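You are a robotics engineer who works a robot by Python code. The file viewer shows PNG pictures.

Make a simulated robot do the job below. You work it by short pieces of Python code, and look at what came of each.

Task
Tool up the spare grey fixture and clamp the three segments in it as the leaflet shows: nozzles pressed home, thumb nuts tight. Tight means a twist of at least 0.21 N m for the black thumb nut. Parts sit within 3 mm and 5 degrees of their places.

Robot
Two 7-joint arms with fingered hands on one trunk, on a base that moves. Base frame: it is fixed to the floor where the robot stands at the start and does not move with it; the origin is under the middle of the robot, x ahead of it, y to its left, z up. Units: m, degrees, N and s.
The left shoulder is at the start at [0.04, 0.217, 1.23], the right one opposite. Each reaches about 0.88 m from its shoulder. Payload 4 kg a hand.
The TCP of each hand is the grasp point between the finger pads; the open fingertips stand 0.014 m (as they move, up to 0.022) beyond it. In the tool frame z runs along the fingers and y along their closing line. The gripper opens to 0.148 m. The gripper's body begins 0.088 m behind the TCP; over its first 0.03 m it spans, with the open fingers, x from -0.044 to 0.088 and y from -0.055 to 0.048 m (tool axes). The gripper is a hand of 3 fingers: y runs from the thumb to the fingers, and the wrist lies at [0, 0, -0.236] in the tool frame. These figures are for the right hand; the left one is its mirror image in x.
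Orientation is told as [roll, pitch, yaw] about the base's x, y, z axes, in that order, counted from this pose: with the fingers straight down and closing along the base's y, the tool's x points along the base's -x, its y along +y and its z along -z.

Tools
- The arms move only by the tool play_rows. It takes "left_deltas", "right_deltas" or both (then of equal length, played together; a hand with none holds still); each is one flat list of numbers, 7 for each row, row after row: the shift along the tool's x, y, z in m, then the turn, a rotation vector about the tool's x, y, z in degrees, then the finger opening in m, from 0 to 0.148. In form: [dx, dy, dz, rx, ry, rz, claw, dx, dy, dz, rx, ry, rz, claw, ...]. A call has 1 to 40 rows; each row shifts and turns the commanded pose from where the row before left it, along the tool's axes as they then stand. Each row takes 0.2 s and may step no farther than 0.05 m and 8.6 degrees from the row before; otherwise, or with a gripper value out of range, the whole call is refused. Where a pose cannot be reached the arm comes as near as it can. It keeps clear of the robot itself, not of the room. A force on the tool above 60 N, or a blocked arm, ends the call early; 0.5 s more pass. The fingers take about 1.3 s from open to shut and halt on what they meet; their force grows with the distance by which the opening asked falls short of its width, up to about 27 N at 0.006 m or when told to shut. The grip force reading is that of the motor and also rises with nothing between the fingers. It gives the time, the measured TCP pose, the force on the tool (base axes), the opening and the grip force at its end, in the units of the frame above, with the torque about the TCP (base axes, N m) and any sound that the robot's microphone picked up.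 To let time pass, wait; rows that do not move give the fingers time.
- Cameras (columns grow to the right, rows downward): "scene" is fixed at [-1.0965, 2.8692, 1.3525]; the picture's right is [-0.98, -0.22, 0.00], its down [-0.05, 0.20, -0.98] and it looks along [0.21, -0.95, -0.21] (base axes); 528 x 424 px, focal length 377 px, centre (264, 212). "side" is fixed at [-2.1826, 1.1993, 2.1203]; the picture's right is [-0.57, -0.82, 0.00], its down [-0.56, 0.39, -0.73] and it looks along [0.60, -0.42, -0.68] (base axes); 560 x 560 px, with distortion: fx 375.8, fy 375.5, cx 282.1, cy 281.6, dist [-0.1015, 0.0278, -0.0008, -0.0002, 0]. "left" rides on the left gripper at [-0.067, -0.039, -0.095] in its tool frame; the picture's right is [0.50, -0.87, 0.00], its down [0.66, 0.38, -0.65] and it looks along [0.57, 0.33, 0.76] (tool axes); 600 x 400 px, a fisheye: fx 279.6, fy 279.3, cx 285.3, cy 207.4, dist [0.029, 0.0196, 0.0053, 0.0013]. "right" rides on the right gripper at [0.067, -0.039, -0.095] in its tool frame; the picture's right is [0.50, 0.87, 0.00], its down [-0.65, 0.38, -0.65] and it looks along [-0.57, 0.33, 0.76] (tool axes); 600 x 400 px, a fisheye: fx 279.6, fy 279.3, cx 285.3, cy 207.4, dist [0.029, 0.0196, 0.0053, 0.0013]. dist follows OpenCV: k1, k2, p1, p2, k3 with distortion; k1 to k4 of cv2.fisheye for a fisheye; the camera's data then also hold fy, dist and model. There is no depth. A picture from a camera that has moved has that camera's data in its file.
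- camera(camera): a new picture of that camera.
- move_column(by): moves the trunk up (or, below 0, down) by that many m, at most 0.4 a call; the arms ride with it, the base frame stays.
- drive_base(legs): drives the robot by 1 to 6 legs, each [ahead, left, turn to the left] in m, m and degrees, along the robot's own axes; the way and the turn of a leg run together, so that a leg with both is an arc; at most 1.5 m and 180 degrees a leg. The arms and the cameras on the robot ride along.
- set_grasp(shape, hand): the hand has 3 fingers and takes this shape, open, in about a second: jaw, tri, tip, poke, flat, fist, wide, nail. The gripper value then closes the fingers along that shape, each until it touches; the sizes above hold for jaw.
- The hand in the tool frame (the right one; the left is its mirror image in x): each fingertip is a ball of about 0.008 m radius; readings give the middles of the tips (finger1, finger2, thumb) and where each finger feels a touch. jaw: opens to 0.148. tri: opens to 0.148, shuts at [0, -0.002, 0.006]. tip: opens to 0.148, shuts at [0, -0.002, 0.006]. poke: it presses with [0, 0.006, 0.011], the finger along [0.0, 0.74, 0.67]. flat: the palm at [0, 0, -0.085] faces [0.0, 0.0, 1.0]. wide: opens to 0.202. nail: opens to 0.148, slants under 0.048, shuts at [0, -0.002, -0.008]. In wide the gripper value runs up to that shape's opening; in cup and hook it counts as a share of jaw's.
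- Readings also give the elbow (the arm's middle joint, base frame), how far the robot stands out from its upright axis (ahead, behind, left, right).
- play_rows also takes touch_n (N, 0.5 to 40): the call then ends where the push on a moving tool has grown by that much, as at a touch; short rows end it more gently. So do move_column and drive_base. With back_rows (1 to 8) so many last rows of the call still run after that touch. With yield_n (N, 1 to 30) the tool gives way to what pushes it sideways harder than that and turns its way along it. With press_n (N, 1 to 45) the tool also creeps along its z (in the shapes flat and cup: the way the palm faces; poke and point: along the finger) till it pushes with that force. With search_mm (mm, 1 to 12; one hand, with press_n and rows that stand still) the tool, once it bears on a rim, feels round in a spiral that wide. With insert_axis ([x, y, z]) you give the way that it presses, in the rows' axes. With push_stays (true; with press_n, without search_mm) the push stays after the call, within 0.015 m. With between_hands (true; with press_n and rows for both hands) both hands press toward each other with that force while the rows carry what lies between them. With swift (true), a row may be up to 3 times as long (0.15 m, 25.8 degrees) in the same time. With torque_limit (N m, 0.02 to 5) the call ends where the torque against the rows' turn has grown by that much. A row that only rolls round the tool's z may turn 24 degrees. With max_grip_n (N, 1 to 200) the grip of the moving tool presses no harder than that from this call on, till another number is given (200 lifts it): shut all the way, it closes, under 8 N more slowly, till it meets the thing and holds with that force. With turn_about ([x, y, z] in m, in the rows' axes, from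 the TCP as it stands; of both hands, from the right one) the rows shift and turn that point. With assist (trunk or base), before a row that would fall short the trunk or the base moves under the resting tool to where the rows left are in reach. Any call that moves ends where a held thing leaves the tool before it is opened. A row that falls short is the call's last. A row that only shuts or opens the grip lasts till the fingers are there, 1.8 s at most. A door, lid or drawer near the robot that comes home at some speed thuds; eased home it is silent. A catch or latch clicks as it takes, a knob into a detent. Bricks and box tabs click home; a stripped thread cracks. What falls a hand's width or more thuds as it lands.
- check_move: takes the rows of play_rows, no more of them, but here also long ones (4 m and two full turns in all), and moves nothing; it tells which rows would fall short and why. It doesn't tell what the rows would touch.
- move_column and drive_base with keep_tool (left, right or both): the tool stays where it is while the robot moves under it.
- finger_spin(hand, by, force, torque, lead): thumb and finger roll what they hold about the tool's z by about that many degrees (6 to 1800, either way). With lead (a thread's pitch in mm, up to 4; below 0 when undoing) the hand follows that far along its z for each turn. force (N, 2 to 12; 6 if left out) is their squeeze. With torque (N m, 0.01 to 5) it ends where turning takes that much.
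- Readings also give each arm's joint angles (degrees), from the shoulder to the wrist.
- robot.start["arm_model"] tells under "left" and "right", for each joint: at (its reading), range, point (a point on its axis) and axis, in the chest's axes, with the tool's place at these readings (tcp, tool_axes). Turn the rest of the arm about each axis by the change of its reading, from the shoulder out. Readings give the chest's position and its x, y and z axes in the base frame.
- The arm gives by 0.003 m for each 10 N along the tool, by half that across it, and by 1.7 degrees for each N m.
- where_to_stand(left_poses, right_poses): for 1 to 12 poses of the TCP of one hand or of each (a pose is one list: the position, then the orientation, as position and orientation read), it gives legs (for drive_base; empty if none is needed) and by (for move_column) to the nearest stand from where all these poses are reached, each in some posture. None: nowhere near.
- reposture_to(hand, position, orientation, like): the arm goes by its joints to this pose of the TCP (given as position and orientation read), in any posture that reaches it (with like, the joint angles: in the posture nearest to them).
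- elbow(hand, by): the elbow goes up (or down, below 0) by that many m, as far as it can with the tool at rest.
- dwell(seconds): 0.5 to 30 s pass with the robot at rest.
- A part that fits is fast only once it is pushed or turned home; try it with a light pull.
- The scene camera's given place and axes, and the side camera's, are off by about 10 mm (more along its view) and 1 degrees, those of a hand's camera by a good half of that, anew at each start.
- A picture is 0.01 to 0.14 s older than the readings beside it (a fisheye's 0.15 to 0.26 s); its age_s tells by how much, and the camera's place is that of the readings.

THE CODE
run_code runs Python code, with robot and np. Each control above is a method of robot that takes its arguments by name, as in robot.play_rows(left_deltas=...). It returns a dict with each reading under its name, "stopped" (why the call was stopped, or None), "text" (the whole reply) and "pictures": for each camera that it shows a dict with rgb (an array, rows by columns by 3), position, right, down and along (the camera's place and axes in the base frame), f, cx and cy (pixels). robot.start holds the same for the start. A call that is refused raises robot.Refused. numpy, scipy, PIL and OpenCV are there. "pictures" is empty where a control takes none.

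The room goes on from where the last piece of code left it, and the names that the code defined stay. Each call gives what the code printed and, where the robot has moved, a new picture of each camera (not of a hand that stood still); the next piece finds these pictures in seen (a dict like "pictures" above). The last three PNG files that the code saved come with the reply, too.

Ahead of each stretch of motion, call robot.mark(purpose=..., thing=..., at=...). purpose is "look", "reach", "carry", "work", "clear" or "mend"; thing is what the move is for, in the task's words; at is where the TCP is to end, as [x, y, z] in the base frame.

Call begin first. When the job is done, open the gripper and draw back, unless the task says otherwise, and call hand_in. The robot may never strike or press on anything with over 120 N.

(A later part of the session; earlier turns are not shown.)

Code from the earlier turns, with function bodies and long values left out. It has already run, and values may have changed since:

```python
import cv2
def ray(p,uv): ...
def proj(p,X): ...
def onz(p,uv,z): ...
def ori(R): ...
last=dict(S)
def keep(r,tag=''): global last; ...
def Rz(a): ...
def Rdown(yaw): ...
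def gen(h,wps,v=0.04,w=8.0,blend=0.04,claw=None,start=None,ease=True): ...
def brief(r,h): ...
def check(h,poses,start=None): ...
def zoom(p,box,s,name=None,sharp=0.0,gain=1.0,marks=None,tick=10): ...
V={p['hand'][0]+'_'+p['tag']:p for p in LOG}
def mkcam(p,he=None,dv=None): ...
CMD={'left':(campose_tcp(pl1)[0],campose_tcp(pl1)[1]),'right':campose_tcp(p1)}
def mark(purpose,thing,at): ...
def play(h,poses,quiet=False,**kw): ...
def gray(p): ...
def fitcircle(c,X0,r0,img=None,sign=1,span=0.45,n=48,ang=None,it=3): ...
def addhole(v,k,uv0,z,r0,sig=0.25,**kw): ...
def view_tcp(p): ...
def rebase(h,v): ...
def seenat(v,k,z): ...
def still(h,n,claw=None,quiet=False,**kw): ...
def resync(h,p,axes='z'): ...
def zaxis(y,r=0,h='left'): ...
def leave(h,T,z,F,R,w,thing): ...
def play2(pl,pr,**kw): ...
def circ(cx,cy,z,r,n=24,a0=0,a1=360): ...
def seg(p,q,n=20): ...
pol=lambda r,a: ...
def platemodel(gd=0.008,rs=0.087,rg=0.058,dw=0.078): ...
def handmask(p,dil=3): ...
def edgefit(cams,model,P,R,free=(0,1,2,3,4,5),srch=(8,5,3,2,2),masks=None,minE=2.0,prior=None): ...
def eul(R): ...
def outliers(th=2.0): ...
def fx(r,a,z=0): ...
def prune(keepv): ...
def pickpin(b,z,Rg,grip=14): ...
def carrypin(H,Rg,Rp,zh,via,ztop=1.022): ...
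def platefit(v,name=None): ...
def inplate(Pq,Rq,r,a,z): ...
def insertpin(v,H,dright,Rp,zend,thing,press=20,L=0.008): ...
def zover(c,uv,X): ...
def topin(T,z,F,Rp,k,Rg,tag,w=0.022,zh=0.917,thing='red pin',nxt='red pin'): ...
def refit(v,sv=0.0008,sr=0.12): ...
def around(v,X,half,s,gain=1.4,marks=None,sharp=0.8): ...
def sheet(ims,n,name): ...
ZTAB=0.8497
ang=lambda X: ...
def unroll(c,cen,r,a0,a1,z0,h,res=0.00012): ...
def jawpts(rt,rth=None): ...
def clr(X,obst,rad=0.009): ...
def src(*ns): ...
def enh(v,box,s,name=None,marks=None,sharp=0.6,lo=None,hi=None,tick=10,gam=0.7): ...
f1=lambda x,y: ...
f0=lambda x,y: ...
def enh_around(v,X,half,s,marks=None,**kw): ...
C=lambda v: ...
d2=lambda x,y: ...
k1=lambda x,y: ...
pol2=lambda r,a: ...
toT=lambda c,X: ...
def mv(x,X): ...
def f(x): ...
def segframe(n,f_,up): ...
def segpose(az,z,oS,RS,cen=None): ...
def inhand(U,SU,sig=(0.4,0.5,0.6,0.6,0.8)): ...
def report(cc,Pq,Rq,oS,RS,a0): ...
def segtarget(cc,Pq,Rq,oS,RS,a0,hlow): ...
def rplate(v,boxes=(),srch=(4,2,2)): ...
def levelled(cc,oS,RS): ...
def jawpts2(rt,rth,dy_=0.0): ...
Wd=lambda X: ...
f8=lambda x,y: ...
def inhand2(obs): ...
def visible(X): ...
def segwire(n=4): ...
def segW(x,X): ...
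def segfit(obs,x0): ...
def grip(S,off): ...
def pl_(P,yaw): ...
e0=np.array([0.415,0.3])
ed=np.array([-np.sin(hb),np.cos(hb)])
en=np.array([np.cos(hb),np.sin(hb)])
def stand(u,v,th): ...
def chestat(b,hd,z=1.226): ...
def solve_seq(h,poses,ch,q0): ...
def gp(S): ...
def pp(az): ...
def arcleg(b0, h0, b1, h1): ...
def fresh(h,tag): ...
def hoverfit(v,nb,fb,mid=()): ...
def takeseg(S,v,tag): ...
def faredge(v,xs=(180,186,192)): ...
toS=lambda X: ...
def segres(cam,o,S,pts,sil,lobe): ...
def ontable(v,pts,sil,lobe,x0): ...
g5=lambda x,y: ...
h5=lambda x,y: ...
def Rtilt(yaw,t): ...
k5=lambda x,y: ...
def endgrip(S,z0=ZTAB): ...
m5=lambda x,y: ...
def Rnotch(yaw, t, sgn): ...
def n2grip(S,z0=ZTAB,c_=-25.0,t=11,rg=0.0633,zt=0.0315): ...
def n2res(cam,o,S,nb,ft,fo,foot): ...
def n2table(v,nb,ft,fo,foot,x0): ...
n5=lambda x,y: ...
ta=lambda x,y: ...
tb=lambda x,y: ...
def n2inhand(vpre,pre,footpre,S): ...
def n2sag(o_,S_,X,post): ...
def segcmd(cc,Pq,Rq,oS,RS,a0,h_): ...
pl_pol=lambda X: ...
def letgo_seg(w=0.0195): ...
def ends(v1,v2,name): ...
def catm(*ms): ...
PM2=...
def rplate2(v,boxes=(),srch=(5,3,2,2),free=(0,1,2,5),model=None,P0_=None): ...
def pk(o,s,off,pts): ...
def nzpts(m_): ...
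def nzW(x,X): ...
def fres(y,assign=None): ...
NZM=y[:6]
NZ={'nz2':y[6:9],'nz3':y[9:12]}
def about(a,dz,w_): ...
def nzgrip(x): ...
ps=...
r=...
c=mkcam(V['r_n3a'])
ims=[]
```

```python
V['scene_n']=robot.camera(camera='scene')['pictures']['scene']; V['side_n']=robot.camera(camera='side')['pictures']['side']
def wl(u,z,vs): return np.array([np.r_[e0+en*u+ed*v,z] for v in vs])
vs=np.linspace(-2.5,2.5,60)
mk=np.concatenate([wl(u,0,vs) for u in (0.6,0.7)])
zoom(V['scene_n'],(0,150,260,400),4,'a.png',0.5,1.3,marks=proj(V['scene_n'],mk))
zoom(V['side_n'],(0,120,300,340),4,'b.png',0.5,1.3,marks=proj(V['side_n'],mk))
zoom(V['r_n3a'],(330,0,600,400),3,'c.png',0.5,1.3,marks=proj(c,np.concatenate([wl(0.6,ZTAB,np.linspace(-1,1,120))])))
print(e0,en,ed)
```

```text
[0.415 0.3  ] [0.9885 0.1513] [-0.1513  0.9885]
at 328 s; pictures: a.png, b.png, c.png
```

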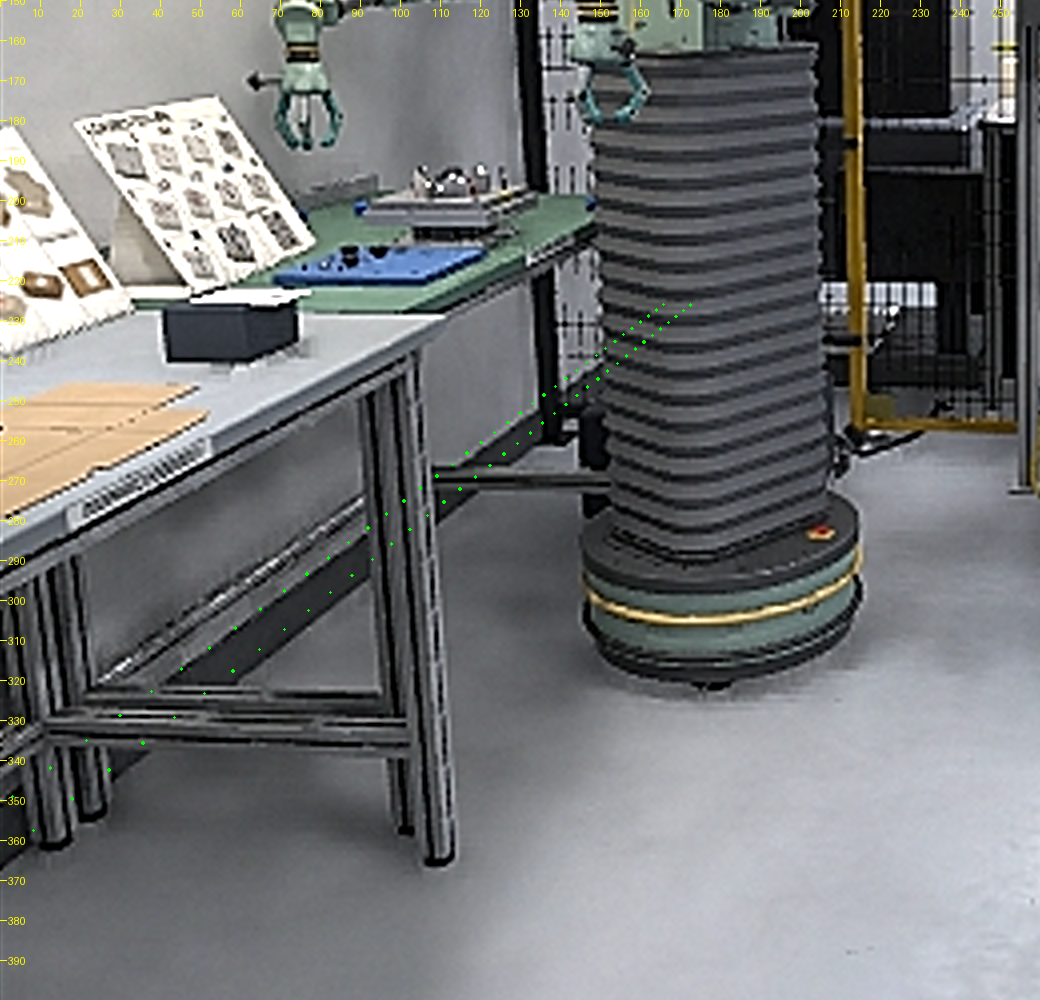

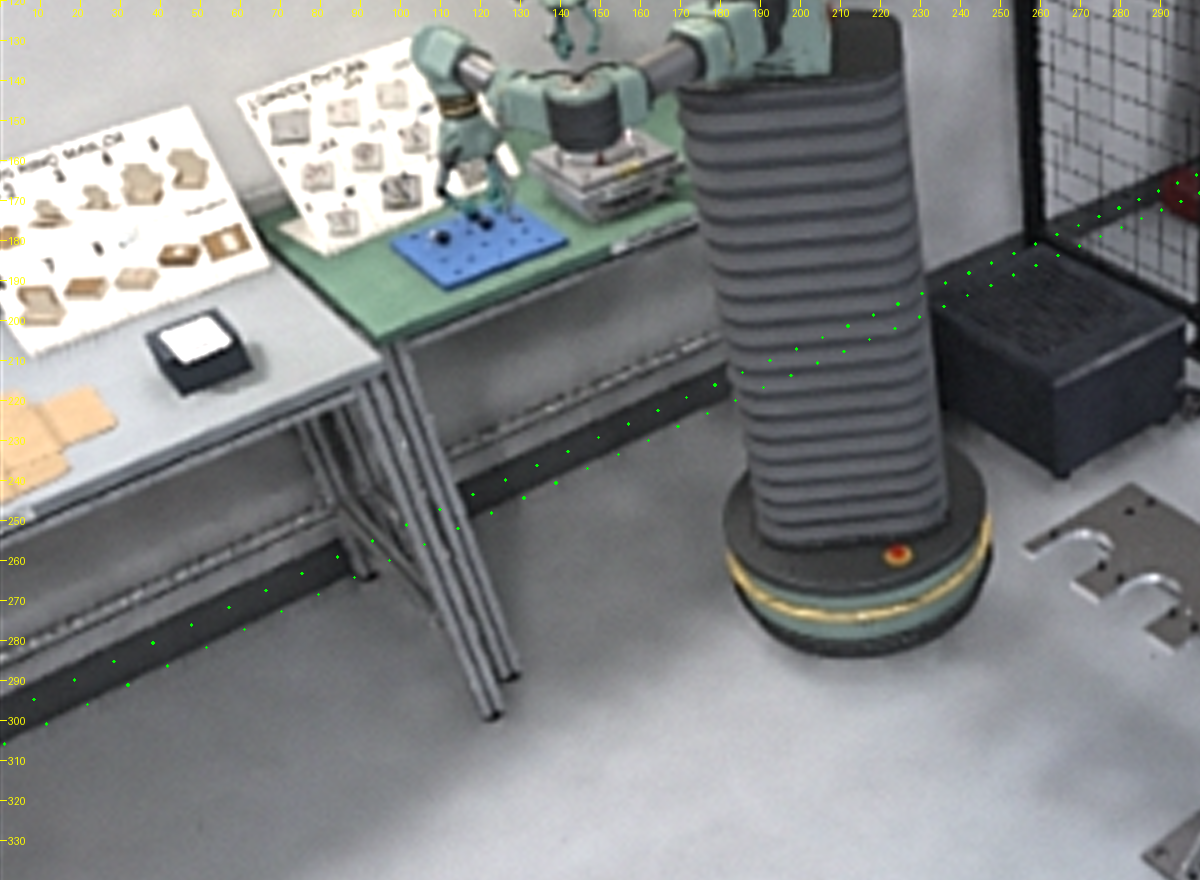

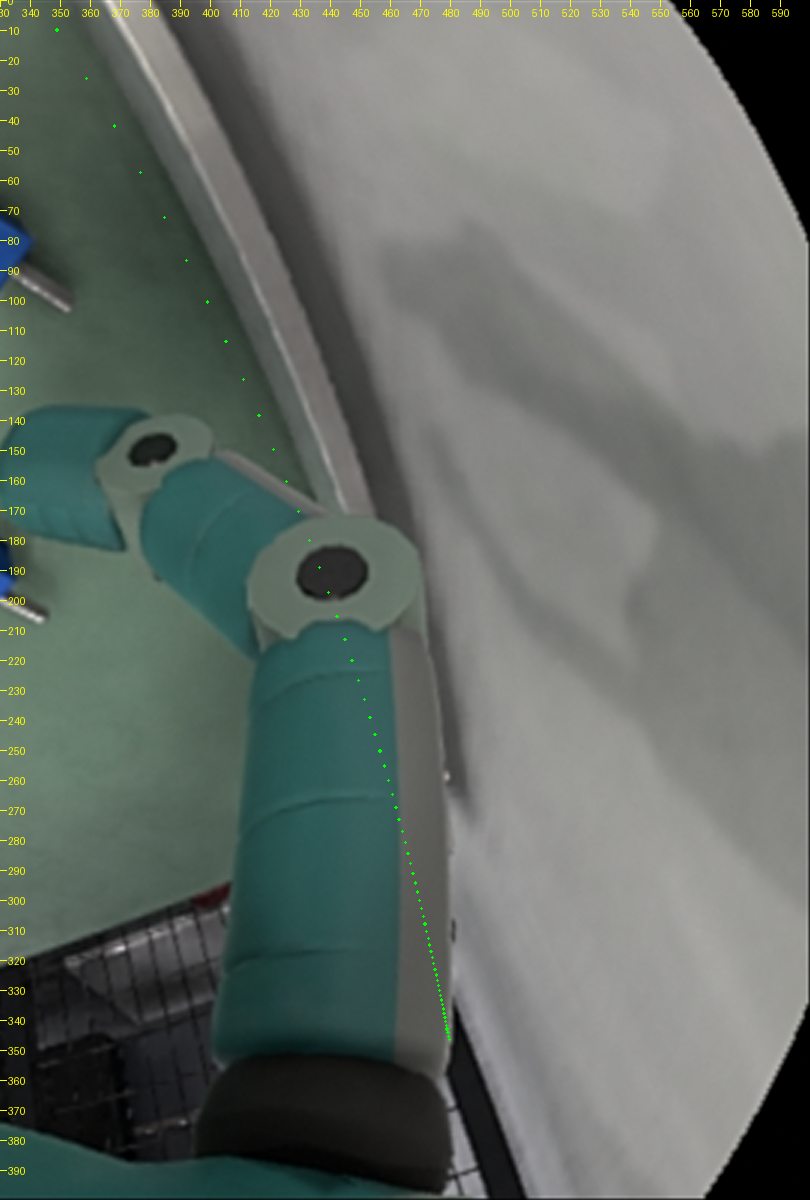

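```python
enh('r_n3a',(340,0,470,130),8,'a.png',tick=10)
def uv_(X): return (X[...,:2]-e0)@en,(X[...,:2]-e0)@ed
print('cam',c['position'],uv_(c['position']),'nz3',uv_(NZ['nz3']))
for row in (20,50,80,110):
    g=c['f32'][row,340:470].mean(1); print(row,np.round(g).astype(int).tolist())
```

```text
cam [0.954  0.4576 1.1109] (np.float64(0.5566291105212514), np.float64(0.07427653344268612)) nz3 (np.float64(0.541454984392794), np.float64(0.005336099642559166))
20 [68, 68, 68, 67, 66, 65, 65, 65, 65, 64, 62, 61, 61, 60, 60, 60, 60, 60, 60, 59, 58, 58, 56, 56, 55, 56, 60, 65, 68, 69, 71, 73, 75, 77, 78, 85, 105, 128, 138, 121, 112, 111, 112, 112, 111, 110, 109, 108, 108, 107, 103, 89, 70, 53, 47, 48, 48, 49, 50, 52, 53, 54, 55, 56, 56, 56, 57, 59, 62, 63, 67, 74, 81, 85, 90, 94, 96, 97, 99, 102, 103, 105, 107, 108, 108, 108, 109, 109, 109, 110, 110, 111, 111, 111, 112, 112, 114, 114, 114, 114, 114, 114, 114, 114, 115, 116, 117, 118, 118, 118, 118, 119, 119, 120, 119, 119, 119, 119, 118, 118, 118, 118, 118, 118, 118, 118, 118, 118, 118, 119]
50 [61, 62, 62, 61, 61, 60, 60, 60, 59, 58, 59, 59, 60, 60, 60, 59, 59, 58, 57, 56, 56, 55, 56, 55, 55, 55, 54, 54, 53, 52, 51, 50, 50, 50, 50, 50, 49, 48, 46, 45, 45, 47, 56, 62, 65, 66, 69, 70, 70, 70, 70, 74, 83, 95, 103, 99, 95, 94, 94, 94, 93, 93, 92, 91, 91, 90, 83, 67, 53, 48, 47, 47, 48, 49, 49, 51, 52, 53, 53, 54, 54, 55, 58, 62, 67, 72, 78, 83, 86, 88, 90, 94, 97, 99, 101, 103, 104, 105, 106, 106, 106, 107, 108, 109, 110, 110, 111, 112, 112, 113, 113, 113, 113, 113, 112, 112, 113, 113, 113, 113, 113, 113, 113, 113, 113, 114, 114, 114, 114, 114]
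80 [48, 46, 44, 43, 44, 46, 47, 49, 52, 52, 54, 55, 55, 56, 55, 55, 55, 55, 54, 55, 55, 55, 55, 54, 54, 54, 54, 53, 53, 53, 52, 52, 51, 51, 50, 50, 49, 49, 49, 50, 50, 49, 49, 48, 47, 46, 46, 46, 45, 46, 46, 45, 44, 42, 39, 37, 37, 43, 54, 60, 62, 64, 66, 67, 68, 69, 71, 79, 88, 93, 90, 88, 87, 87, 87, 87, 88, 87, 88, 88, 84, 72, 54, 45, 45, 46, 46, 48, 49, 50, 51, 51, 53, 54, 55, 57, 62, 67, 73, 79, 83, 86, 89, 95, 97, 99, 102, 103, 104, 104, 104, 104, 104, 103, 104, 103, 103, 102, 102, 101, 102, 102, 101, 102, 102, 104, 105, 104, 104, 104]
110 [69, 68, 69, 68, 68, 66, 66, 67, 67, 66, 66, 66, 66, 65, 64, 63, 63, 61, 60, 59, 59, 58, 58, 58, 58, 58, 59, 60, 61, 61, 61, 60, 61, 60, 59, 59, 59, 59, 58, 58, 57, 56, 56, 55, 55, 54, 53, 53, 53, 53, 52, 52, 51, 51, 51, 51, 51, 50, 50, 49, 48, 47, 47, 47, 48, 47, 47, 45, 43, 42, 41, 44, 52, 59, 60, 61, 63, 65, 65, 66, 74, 93, 99, 89, 83, 83, 83, 82, 81, 81, 82, 83, 81, 71, 55, 46, 46, 47, 48, 48, 49, 48, 49, 50, 51, 51, 52, 57, 65, 73, 78, 81, 84, 87, 91, 94, 96, 97, 99, 100, 100, 99, 99, 99, 99, 100, 101, 101, 101, 100]
at 328 s; pictures: a.png
```

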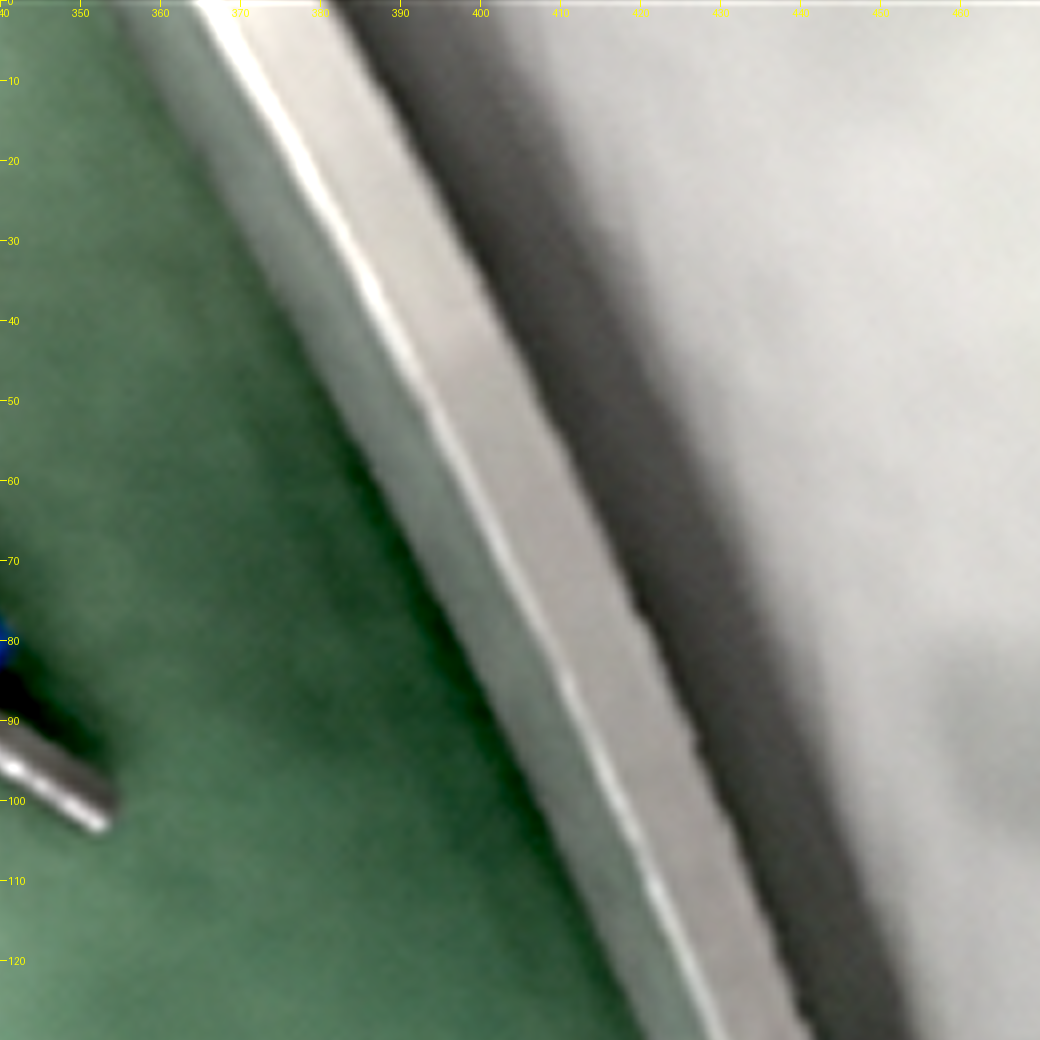

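```python
for row,xf,xt,xr in ((20,366.5,377.5,391.5),(50,381.7,393.5,406.7),(80,397.3,408.5,421.3),(110,411.7,421.5,433.5)):
    F=onz(c,np.array([xf,row]),ZTAB); uf=uv_(F)[0]
    d=ray(c,np.array([xt,row])); t=(uf-uv_(c['position'])[0])/(d[:2]@en); Tt=c['position']+d*t
    Rr=onz(c,np.array([xr,row]),Tt[2])
    print(row,'foot u %.4f top h %.4f rear u %.4f'%(uf,Tt[2]-ZTAB,uv_(Rr)[0]))
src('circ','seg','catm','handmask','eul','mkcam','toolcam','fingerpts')
```

```text
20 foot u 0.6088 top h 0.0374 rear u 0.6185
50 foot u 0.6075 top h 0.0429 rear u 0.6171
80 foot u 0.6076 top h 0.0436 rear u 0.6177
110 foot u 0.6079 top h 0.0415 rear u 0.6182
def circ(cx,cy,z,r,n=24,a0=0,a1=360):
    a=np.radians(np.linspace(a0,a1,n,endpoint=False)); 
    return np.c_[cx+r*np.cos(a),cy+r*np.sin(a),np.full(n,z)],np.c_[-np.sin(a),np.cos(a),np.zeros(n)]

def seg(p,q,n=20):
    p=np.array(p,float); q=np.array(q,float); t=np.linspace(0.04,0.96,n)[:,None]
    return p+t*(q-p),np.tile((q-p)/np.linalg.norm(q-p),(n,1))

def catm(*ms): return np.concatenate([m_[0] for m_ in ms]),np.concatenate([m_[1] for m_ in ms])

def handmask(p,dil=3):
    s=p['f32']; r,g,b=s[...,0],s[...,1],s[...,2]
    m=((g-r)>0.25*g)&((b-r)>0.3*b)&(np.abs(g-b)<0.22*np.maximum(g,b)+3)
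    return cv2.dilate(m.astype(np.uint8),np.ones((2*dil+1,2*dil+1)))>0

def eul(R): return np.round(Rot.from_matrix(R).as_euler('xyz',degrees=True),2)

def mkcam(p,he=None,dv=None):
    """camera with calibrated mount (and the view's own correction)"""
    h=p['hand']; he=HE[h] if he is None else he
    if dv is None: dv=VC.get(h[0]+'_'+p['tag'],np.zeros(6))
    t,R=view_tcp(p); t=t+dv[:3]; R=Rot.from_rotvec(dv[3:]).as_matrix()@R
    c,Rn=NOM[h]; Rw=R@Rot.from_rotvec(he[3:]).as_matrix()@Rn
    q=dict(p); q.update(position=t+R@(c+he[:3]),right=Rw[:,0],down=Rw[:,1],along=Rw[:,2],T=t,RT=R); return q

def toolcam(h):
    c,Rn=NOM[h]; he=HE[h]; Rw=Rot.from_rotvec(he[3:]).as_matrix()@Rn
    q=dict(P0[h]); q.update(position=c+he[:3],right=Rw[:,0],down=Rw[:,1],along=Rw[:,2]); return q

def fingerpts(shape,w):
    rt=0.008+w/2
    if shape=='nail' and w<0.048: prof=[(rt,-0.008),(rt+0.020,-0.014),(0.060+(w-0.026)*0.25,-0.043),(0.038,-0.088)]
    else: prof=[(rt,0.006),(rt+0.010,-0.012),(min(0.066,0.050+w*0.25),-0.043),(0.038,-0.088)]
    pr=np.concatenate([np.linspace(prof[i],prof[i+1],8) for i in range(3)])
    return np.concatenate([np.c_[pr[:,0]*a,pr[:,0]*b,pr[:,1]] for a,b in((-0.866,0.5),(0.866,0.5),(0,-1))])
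at 328 s; pictures: none, as the robot has not moved
```

```python
def nzmodel(cam_local=None):
    L,W_,H,hx,tl,th=NZM
    a,b=L/2,W_/2
    ms=[seg((a,b,H),(-a,b,H),14),seg((-a,b,H),(-a,-b,H),14),seg((-a,-b,H),(a,-b,H),14),seg((a,-b,H),(a,b,H),14),circ(0,0,H,0.0050,20)]
    if cam_local is not None:
        q=cam_local
        vis={'+x':q[0]>a+0.01,'-x':q[0]<-a-0.01,'+y':q[1]>b+0.01,'-y':q[1]<-b-0.01}
        if vis['+x']: ms+=[seg((a,-b,0),(a,b,0),10)]
        if vis['-x']: ms+=[seg((-a,-b,0),(-a,b,0),10)]
        if vis['+y']: ms+=[seg((-a,b,0),(a,b,0),10)]
        if vis['-y']: ms+=[seg((-a,-b,0),(a,-b,0),10)]
        for sx,kx in((1,'+x'),(-1,'-x')):
            for sy,ky in((1,'+y'),(-1,'-y')):
                if vis[kx] or vis[ky]: ms+=[seg((sx*a,sy*b,0),(sx*a,sy*b,H),6)]
    return catm(*ms)
def bluehand(cc,dil=2):
    s=cc['f32']; r,g,b=s[...,0],s[...,1],s[...,2]
    m=((g-r)>0.25*g)&((b-r)>0.3*b)&(np.abs(g-b)<0.15*np.maximum(g,b)+2)
    m=cv2.morphologyEx(m.astype(np.uint8),cv2.MORPH_OPEN,np.ones((5,5)))
    return cv2.dilate(m,np.ones((2*dil+1,2*dil+1)))>0
def nzfit(v,x,srch=(6,4,2,2),free=(0,1,5),name=None,z=None,R0=None,half=45):
    cc=mkcam(V[v]); P=np.array([x[0],x[1],ZTAB if z is None else z]); R=Rz(x[2]) if R0 is None else R0
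    M=nzmodel(R.T@(cc['position']-P))
    Pq,Rq,q=edgefit([cc],M,P,R,free=free,srch=srch,masks=[bluehand(cc)])
    print('nz',np.round(Pq,4),eul(Rq),q)
    im,o=enh_around(v,Pq+[0,0,0.012],half,700/2/half,marks=np.r_[M[0],[[NZM[4],0,NZM[5]]]]@Rq.T+Pq)
    if name: im.save(name)
    return cc,Pq,Rq,im
ims=[]
for k in('nz3','nz2'):
    cc,Pq,Rq,im=nzfit('r_n3a',NZ[k]); ims.append(im); NZ[k]=np.r_[Pq[:2],eul(Rq)[2]]
G,Rg=nzgrip(NZ['nz3'])
mark('reach','blue nozzle',G)
r=keep(robot.move_column(by=-0.10)); brief(r,'right')
for h in CMD: CMD[h]=(CMD[h][0]+[0,0,-0.10],CMD[h][1])
fresh('right','n3b')
for k in('nz3',):
    cc,Pq,Rq,im=nzfit('r_n3b',NZ[k]); ims.append(im)
sheet(ims,3,'a.png')
```

```text
nz [0.9528 0.3876 0.8497] [  0.     0.   -57.98] (89, 114, 0.3)
nz [0.9027 0.2755 0.8497] [  0.    0.  -56.7] (79, 114, 0.42)
t=330.1 right pos=[0.9162, 0.3875, 0.9135] ori=[-0.3, 0.4, -147.5] F=[0.0, 0.7, -0.3] T=[0.02, 0.02, -0.01] w=0.0446 g=0.1 | stopped: None | J [96.4, 67.8, -115.7, 65.3, -104.2, 86.1, -88.6]
 look n3b cam-cmd mm [-0.42 -0.95  0.21] deg [ 0.37 -0.24  0.53] | read-cmd [-1.26 -0.57  2.  ] [ 0.47 -0.18  0.53]
nz [0.9527 0.3878 0.8497] [  0.     0.   -58.36] (62, 90, 0.43)
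at 331 s; pictures: scene, right, left, side
```

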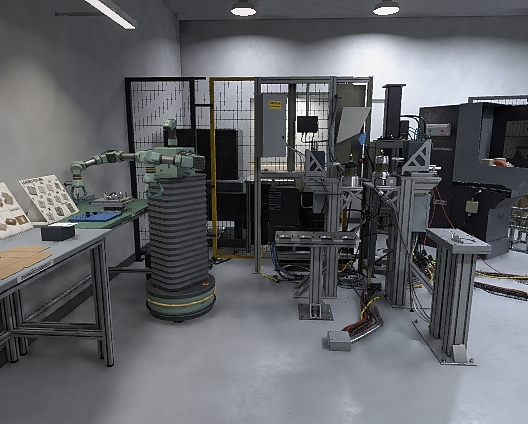

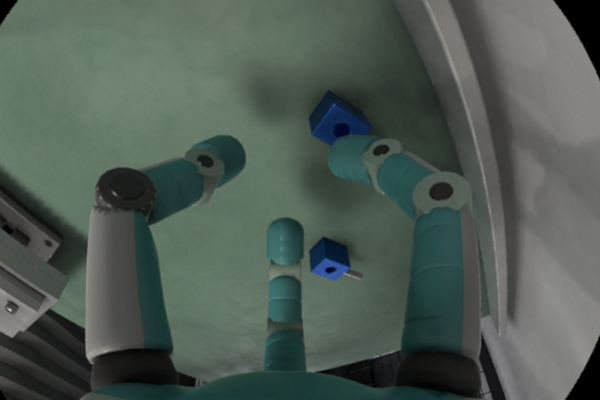

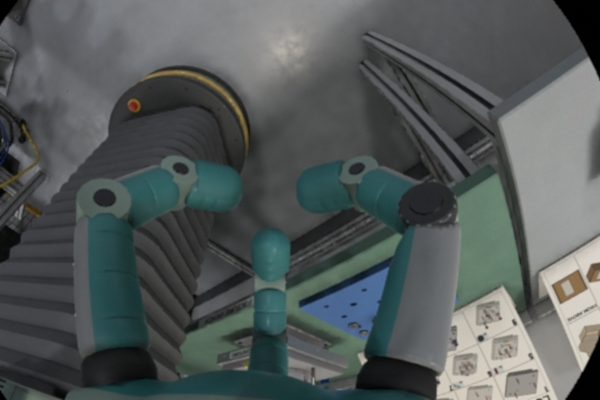

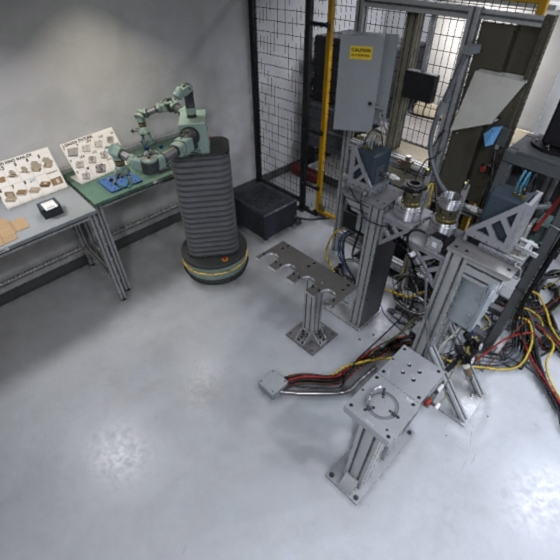

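```python
NZ['nz3']=np.array([0.9527,0.3878,-58.2])
G,Rg=nzgrip(NZ['nz3'])
BIAS=np.array([-0.5,-0.87,0])*0.0013
off=np.array([-0.0004,-0.0009,0.0005])
Gc=G+Rg@BIAS-off; Rgc=Rz(-0.5)@Rg
p1=gen('right',[(Gc+[0,0,0.024],Rgc,0.040),(Gc+[0,0,0.016],Rgc,0.040)],v=0.015,blend=0.012,start=CMD['right'])
p2=gen('right',[(Gc,Rgc,0.040)],v=0.005,start=(p1[-1][0],p1[-1][1]),ease=False)
p2=[(a,b,0.040) for a,b,_ in p2]
for p in p1+p2: print(np.round(p[0],4),round(p[2],4))
_=check('right',p1+p2,start=CMD['right'])
```

```text
[0.9248 0.3893 0.9064] 0.044
[0.9377 0.3901 0.9019] 0.042
[0.9498 0.3909 0.8957] 0.04
[0.9509 0.391  0.8892] 0.04
[0.9509 0.391  0.8852] 0.04
[0.9509 0.391  0.8812] 0.04
[0.9509 0.391  0.8772] 0.04
[0.9509 0.391  0.8732] 0.04
every row is in reach
right fingertips at the last pose, as now bent (base frame): [[0.979, 0.392, 0.87], [0.935, 0.364, 0.87], [0.933, 0.416, 0.87]]
at 331 s; pictures: scene, side
```

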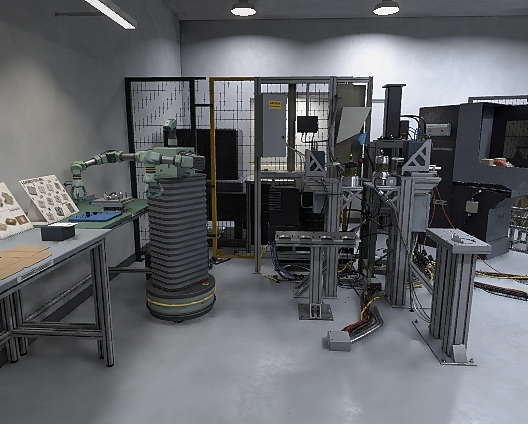

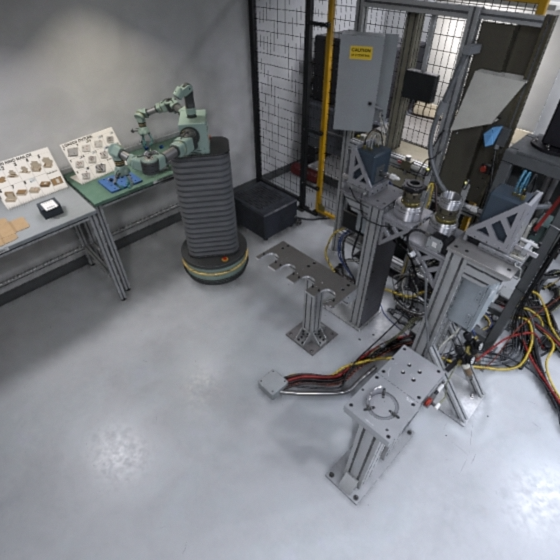

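```python
p1=[(a,b,0.040) for a,b,_ in p1]
mark('reach','blue nozzle',Gc)
r=play('right',p1+p2,touch_n=4)
fresh('right','n3c')
cc,Pq,Rq,im=nzfit('r_n3c',NZ['nz3'],name='a.png',half=70)
print('in tool',np.round(cc['RT'].T@(Pq-cc['T'])*1000,1))
```

```text
t=333.7 right pos=[0.9492, 0.3909, 0.8761] ori=[-0.4, 0.2, -148.5] F=[-0.6, -0.1, 0.6] T=[0.01, 0.01, 0.02] w=0.0404 g=0.2 | stopped: None | J [87.3, 61.2, -113.1, 47.9, -96.8, 82.9, -97.8] 
   right joints allow a turn about the tool's z of: [270.0, -70.0]
 look n3c cam-cmd mm [-0.55  0.61  0.42] deg [0.35 0.06 0.2 ] | read-cmd [-1.6   0.08  3.  ] [0.45 0.04 0.2 ]
nz [0.9524 0.3873 0.8497] [  0.    0.  -57.6] (74, 104, 0.29)
in tool [-0.3  4.5 24.4]
at 334 s; pictures: scene, right, side, a.png
```

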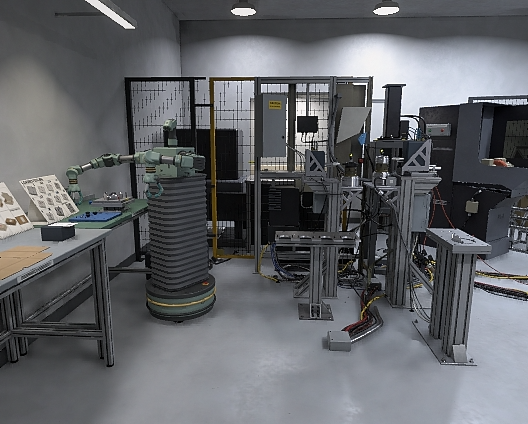

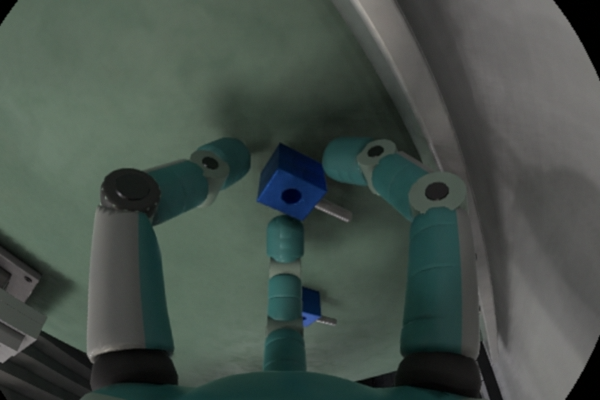

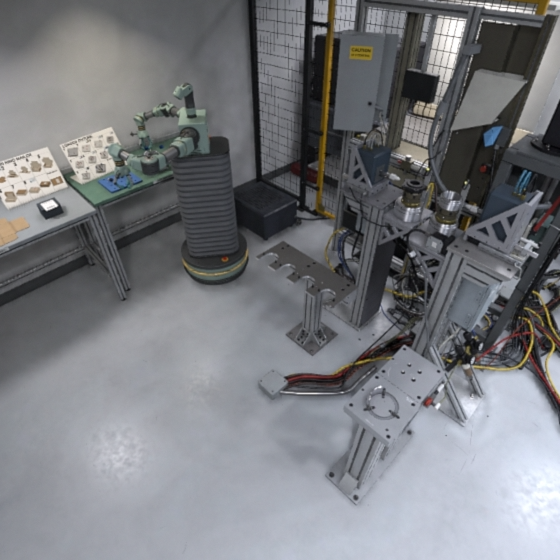

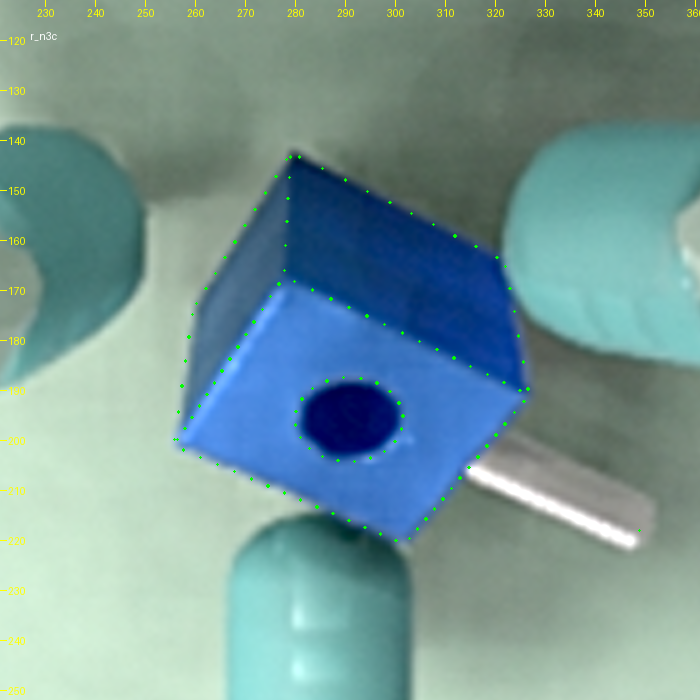

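```python
mark('reach','blue nozzle',Gc)
r=still('right',2,claw=0.0,max_grip_n=14)
print([l for l in r['text'].split('\n') if 'finger' in l and l.startswith('right')])
fresh('right','n3d')
cc,Pq,Rq,im=nzfit('r_n3d',np.r_[Pq[:2],eul(Rq)[2]],name='a.png',half=70,srch=(8,5,3,2,2))
print('in tool',np.round(cc['RT'].T@(Pq-cc['T'])*1000,1),eul(cc['RT'].T@Rq))
```

```text
t=335.8 right pos=[0.9494, 0.3911, 0.8761] ori=[-0.4, 0.2, -148.5] F=[-0.9, 0.3, 0.3] T=[-0.03, -0.03, 0.0] w=0.0204 g=14.1 | stopped: None | J [87.3, 61.1, -113.1, 47.8, -96.8, 82.9, -97.9] 
   right_mean force: [-0.11, 0.0, 0.19] 
   right_touch: [[0.0124, 0.0085, 0.0055], [-0.0097, 0.0089, 0.0045], [0.0003, -0.0074, 0.0042]] 
   right joints allow a turn about the tool's z of: [270.0, -70.0]
['right_fingertips: [[0.0159, 0.0087, 0.004], [-0.0148, 0.0081, 0.005], [-0.0002, -0.0116, 0.0043]]']
 look n3d cam-cmd mm [-0.55  0.61  0.32] deg [0.36 0.06 0.2 ] | read-cmd [-1.6   0.08  2.9 ] [0.45 0.04 0.2 ]
nz [0.9549 0.3859 0.8497] [  0.     0.   -56.51] (32, 61, 0.55)
in tool [ 1.   7.1 24.4] [179.82   0.36  88.01]
at 336 s; pictures: scene, right, side, a.png
```

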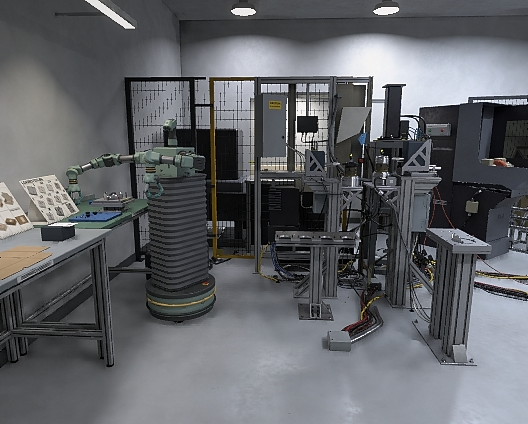

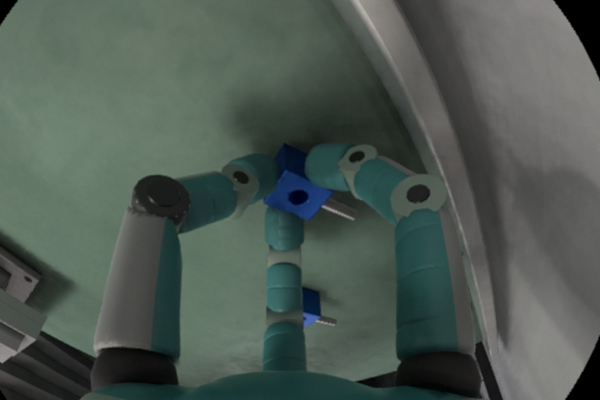

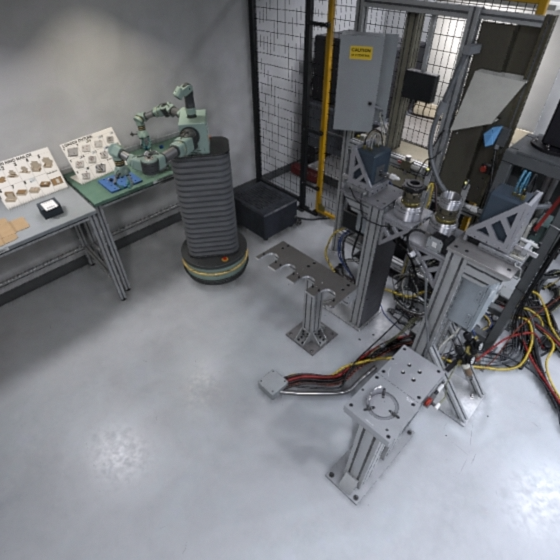

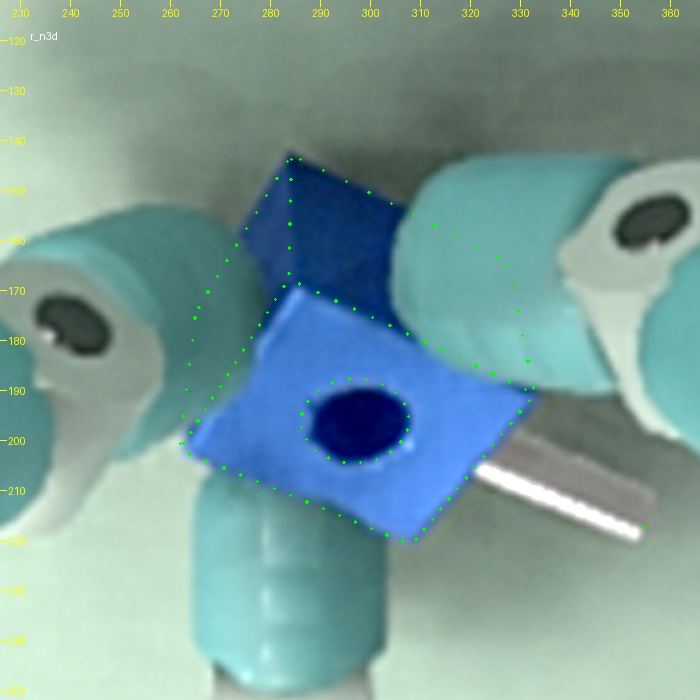

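```python
print('leaflet corner',onz(c,np.array([45.,13]),ZTAB))
ST={1:np.array([0.5428,0.5596,0.978]),2:np.array([0.6375,0.443,0.978]),3:np.array([0.4898,0.4196,0.978])}; AZ={1:99.1,2:-20.9,3:-140.9}
hole_t=cc['RT'].T@(Pq-cc['T']); 
Rh=Rdown(AZ[1]+180-92); Th=ST[1]+[0,0,0.038]-Rh@hole_t
P0c,R0c=CMD['right']
ps=gen('right',[(P0c+[0,0,0.05],R0c),(np.array([0.80,0.42,1.04]),Rdown(204)),(Th,Rh)],v=0.04,blend=[0.04,0.08],start=CMD['right'])
ps=[(P0c+[0,0,0.006],R0c,0.0)]+ps
for p in ps: print(np.round(p[0],4),np.round(ori(p[1]),1))
_=check('right',ps+[(Th-[0,0,0.075],Rh,0.0)],start=CMD['right'])
```

```text
leaflet corner [0.7556 0.5929 0.8497]
[0.9509 0.391  0.8792] [   0.     0.  -148.7]
[0.9509 0.391  0.8921] [   0.     0.  -148.7]
[0.9401 0.3931 0.9274] [   0.    0. -149.]
[0.9127 0.3984 0.9528] [   0.     0.  -150.5]
[0.8831 0.404  0.9757] [   0.    0. -152.]
[0.8534 0.4099 0.9984] [   0.     0.  -153.4]
[0.822  0.4184 1.0175] [   0.     0.  -154.9]
[0.7889 0.4306 1.0311] [   0.     0.  -156.6]
[0.7552 0.4461 1.0385] [   0.     0.  -158.9]
[0.722  0.4641 1.0401] [   0.     0.  -161.1]
[0.6891 0.4827 1.0402] [   0.     0.  -163.2]
[0.6562 0.5013 1.0402] [   0.     0.  -165.4]
[0.6232 0.5199 1.0403] [   0.     0.  -167.5]
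[0.5903 0.5386 1.0403] [   0.     0.  -169.7]
[0.5574 0.5572 1.0404] [   0.     0.  -171.8]
[0.5409 0.5665 1.0404] [   0.     0.  -172.9]
every row is in reach
right fingertips at the last pose, as now bent (base frame): [[0.556, 0.557, 0.963], [0.524, 0.554, 0.963], [0.536, 0.576, 0.964]]
at 336 s; pictures: scene, side
```

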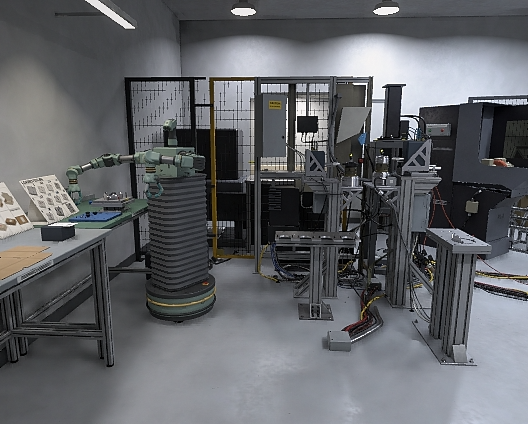

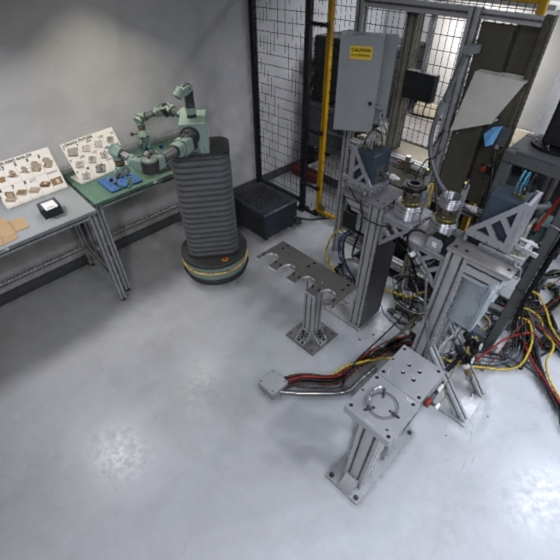

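```python
mark('carry','blue nozzle',Th-[0,0,0.075])
r=play('right',ps)
fresh('right','n3e')
R_t0=cc['RT'].T@Rq; P_t0=hole_t.copy()
c5=mkcam(V['r_n3e'])
Pw=c5['T']+c5['RT']@P_t0; Rw=c5['RT']@R_t0
cc,Pq,Rq,im=nzfit('r_n3e',Pw,z=Pw[2],R0=Rw,free=(0,1,2,3,4,5),srch=(3,2,2),half=70)
print('in tool',np.round(cc['RT'].T@(Pq-cc['T'])*1000,1),eul(cc['RT'].T@Rq))
im2,o=enh_around('r_n3e',ST[1],45,700/90,marks=circ(*ST[1],0.004,16)[0])
sheet([im,im2],2,'a.png')
```

```text
t=340.8 right pos=[0.5369, 0.5631, 1.0442] ori=[-0.1, 0.3, -172.5] F=[1.0, 0.6, 0.3] T=[-0.01, -0.01, -0.04] w=0.0208 g=13.9 | stopped: None | J [106.2, 39.6, -100.3, 110.5, -111.3, 103.6, 2.9] 
   right_touch: [[0.0119, 0.008, 0.0051], [-0.01, 0.0072, 0.0056], [-0.0004, -0.0069, 0.0039]] 
   right joints allow a turn about the tool's z of: [200.0, -170.0]
 look n3e cam-cmd mm [-3.76 -3.1   2.4 ] deg [ 0.07 -0.16  0.41] | read-cmd [-3.89 -3.3   3.82] [ 0.14 -0.28  0.4 ]
nz [0.5388 0.5569 1.0183] [  0.18   2.57 -82.3 ] (41, 62, 0.2)
in tool [ 0.8  6.7 25.1] [179.95  -2.49  89.82]
at 341 s; pictures: scene, right, side, a.png
```

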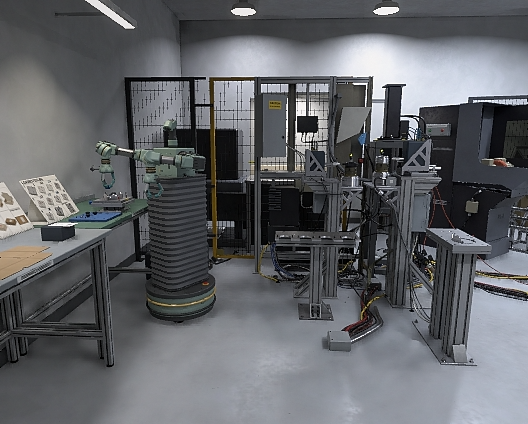

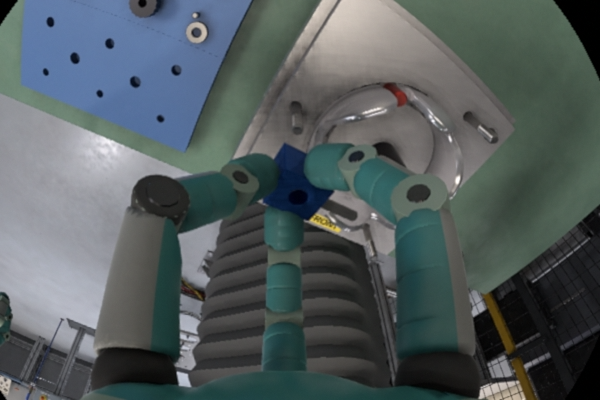

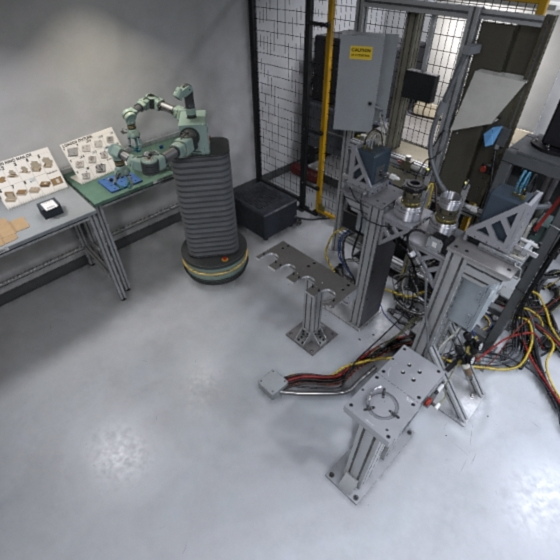

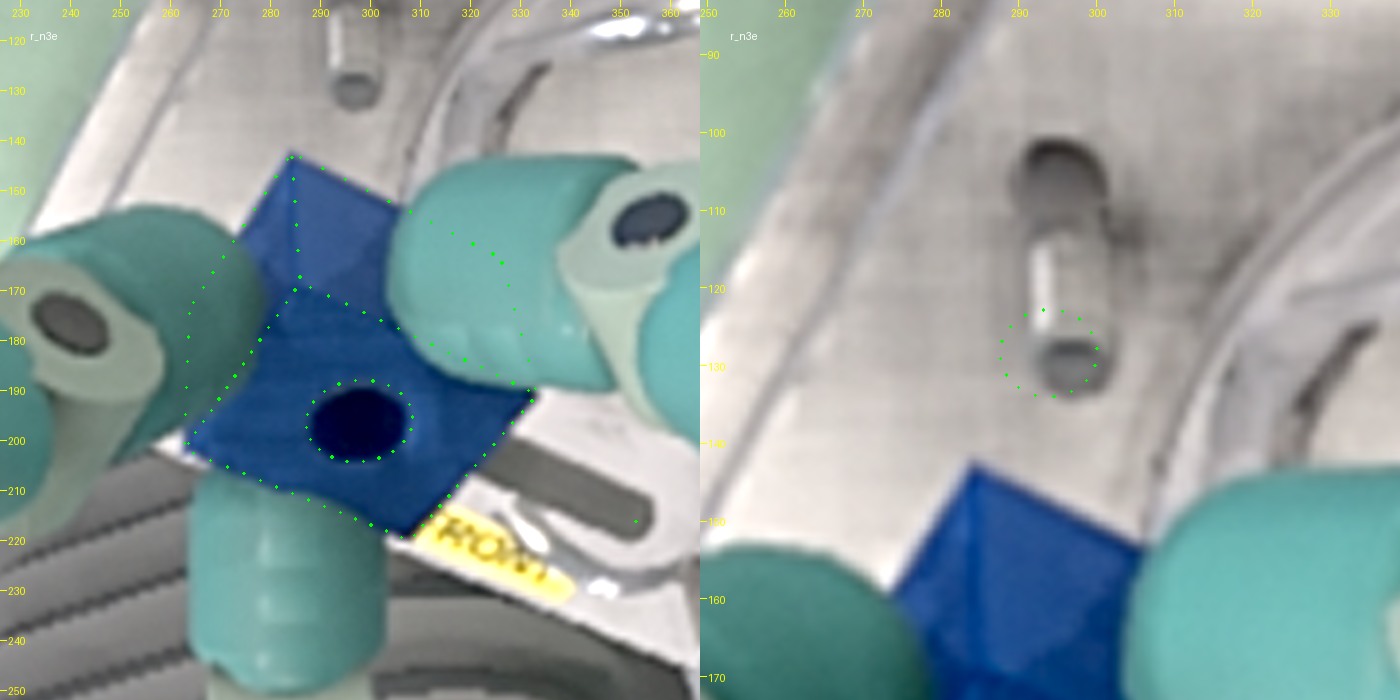

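```python
c5=mkcam(V['r_n3e'])
print('top',onz(c5,np.array([296.7,130.3]),0.978),'base',onz(c5,np.array([294.9,106.2]),0.9353))
c_,Pp,Rp=rplate2('r_n3e',boxes=[(255,135,365,235)])
print('stud by plate',Pp+Rp@np.array([0,0.0867,0]))
im2,o=enh_around('r_n3e',ST[1]-[0,0,0.02],28,700/56,gam=1.0); 
im3,o=enh_around('r_n3e',ST[2]-[0,0,0.02],28,700/56,gam=1.0); sheet([im2,im3],2,'a.png')
print(PM2[0].shape)
```

```text
top [0.5429 0.5573 0.978 ] base [0.5437 0.5579 0.9353]
plate [ 0.7 -1.4  1.8] [0.   0.   8.98] (76, 116, 0.36)
stud by plate [0.544  0.5582 0.9371]
(218, 3)
at 341 s; pictures: a.png
```

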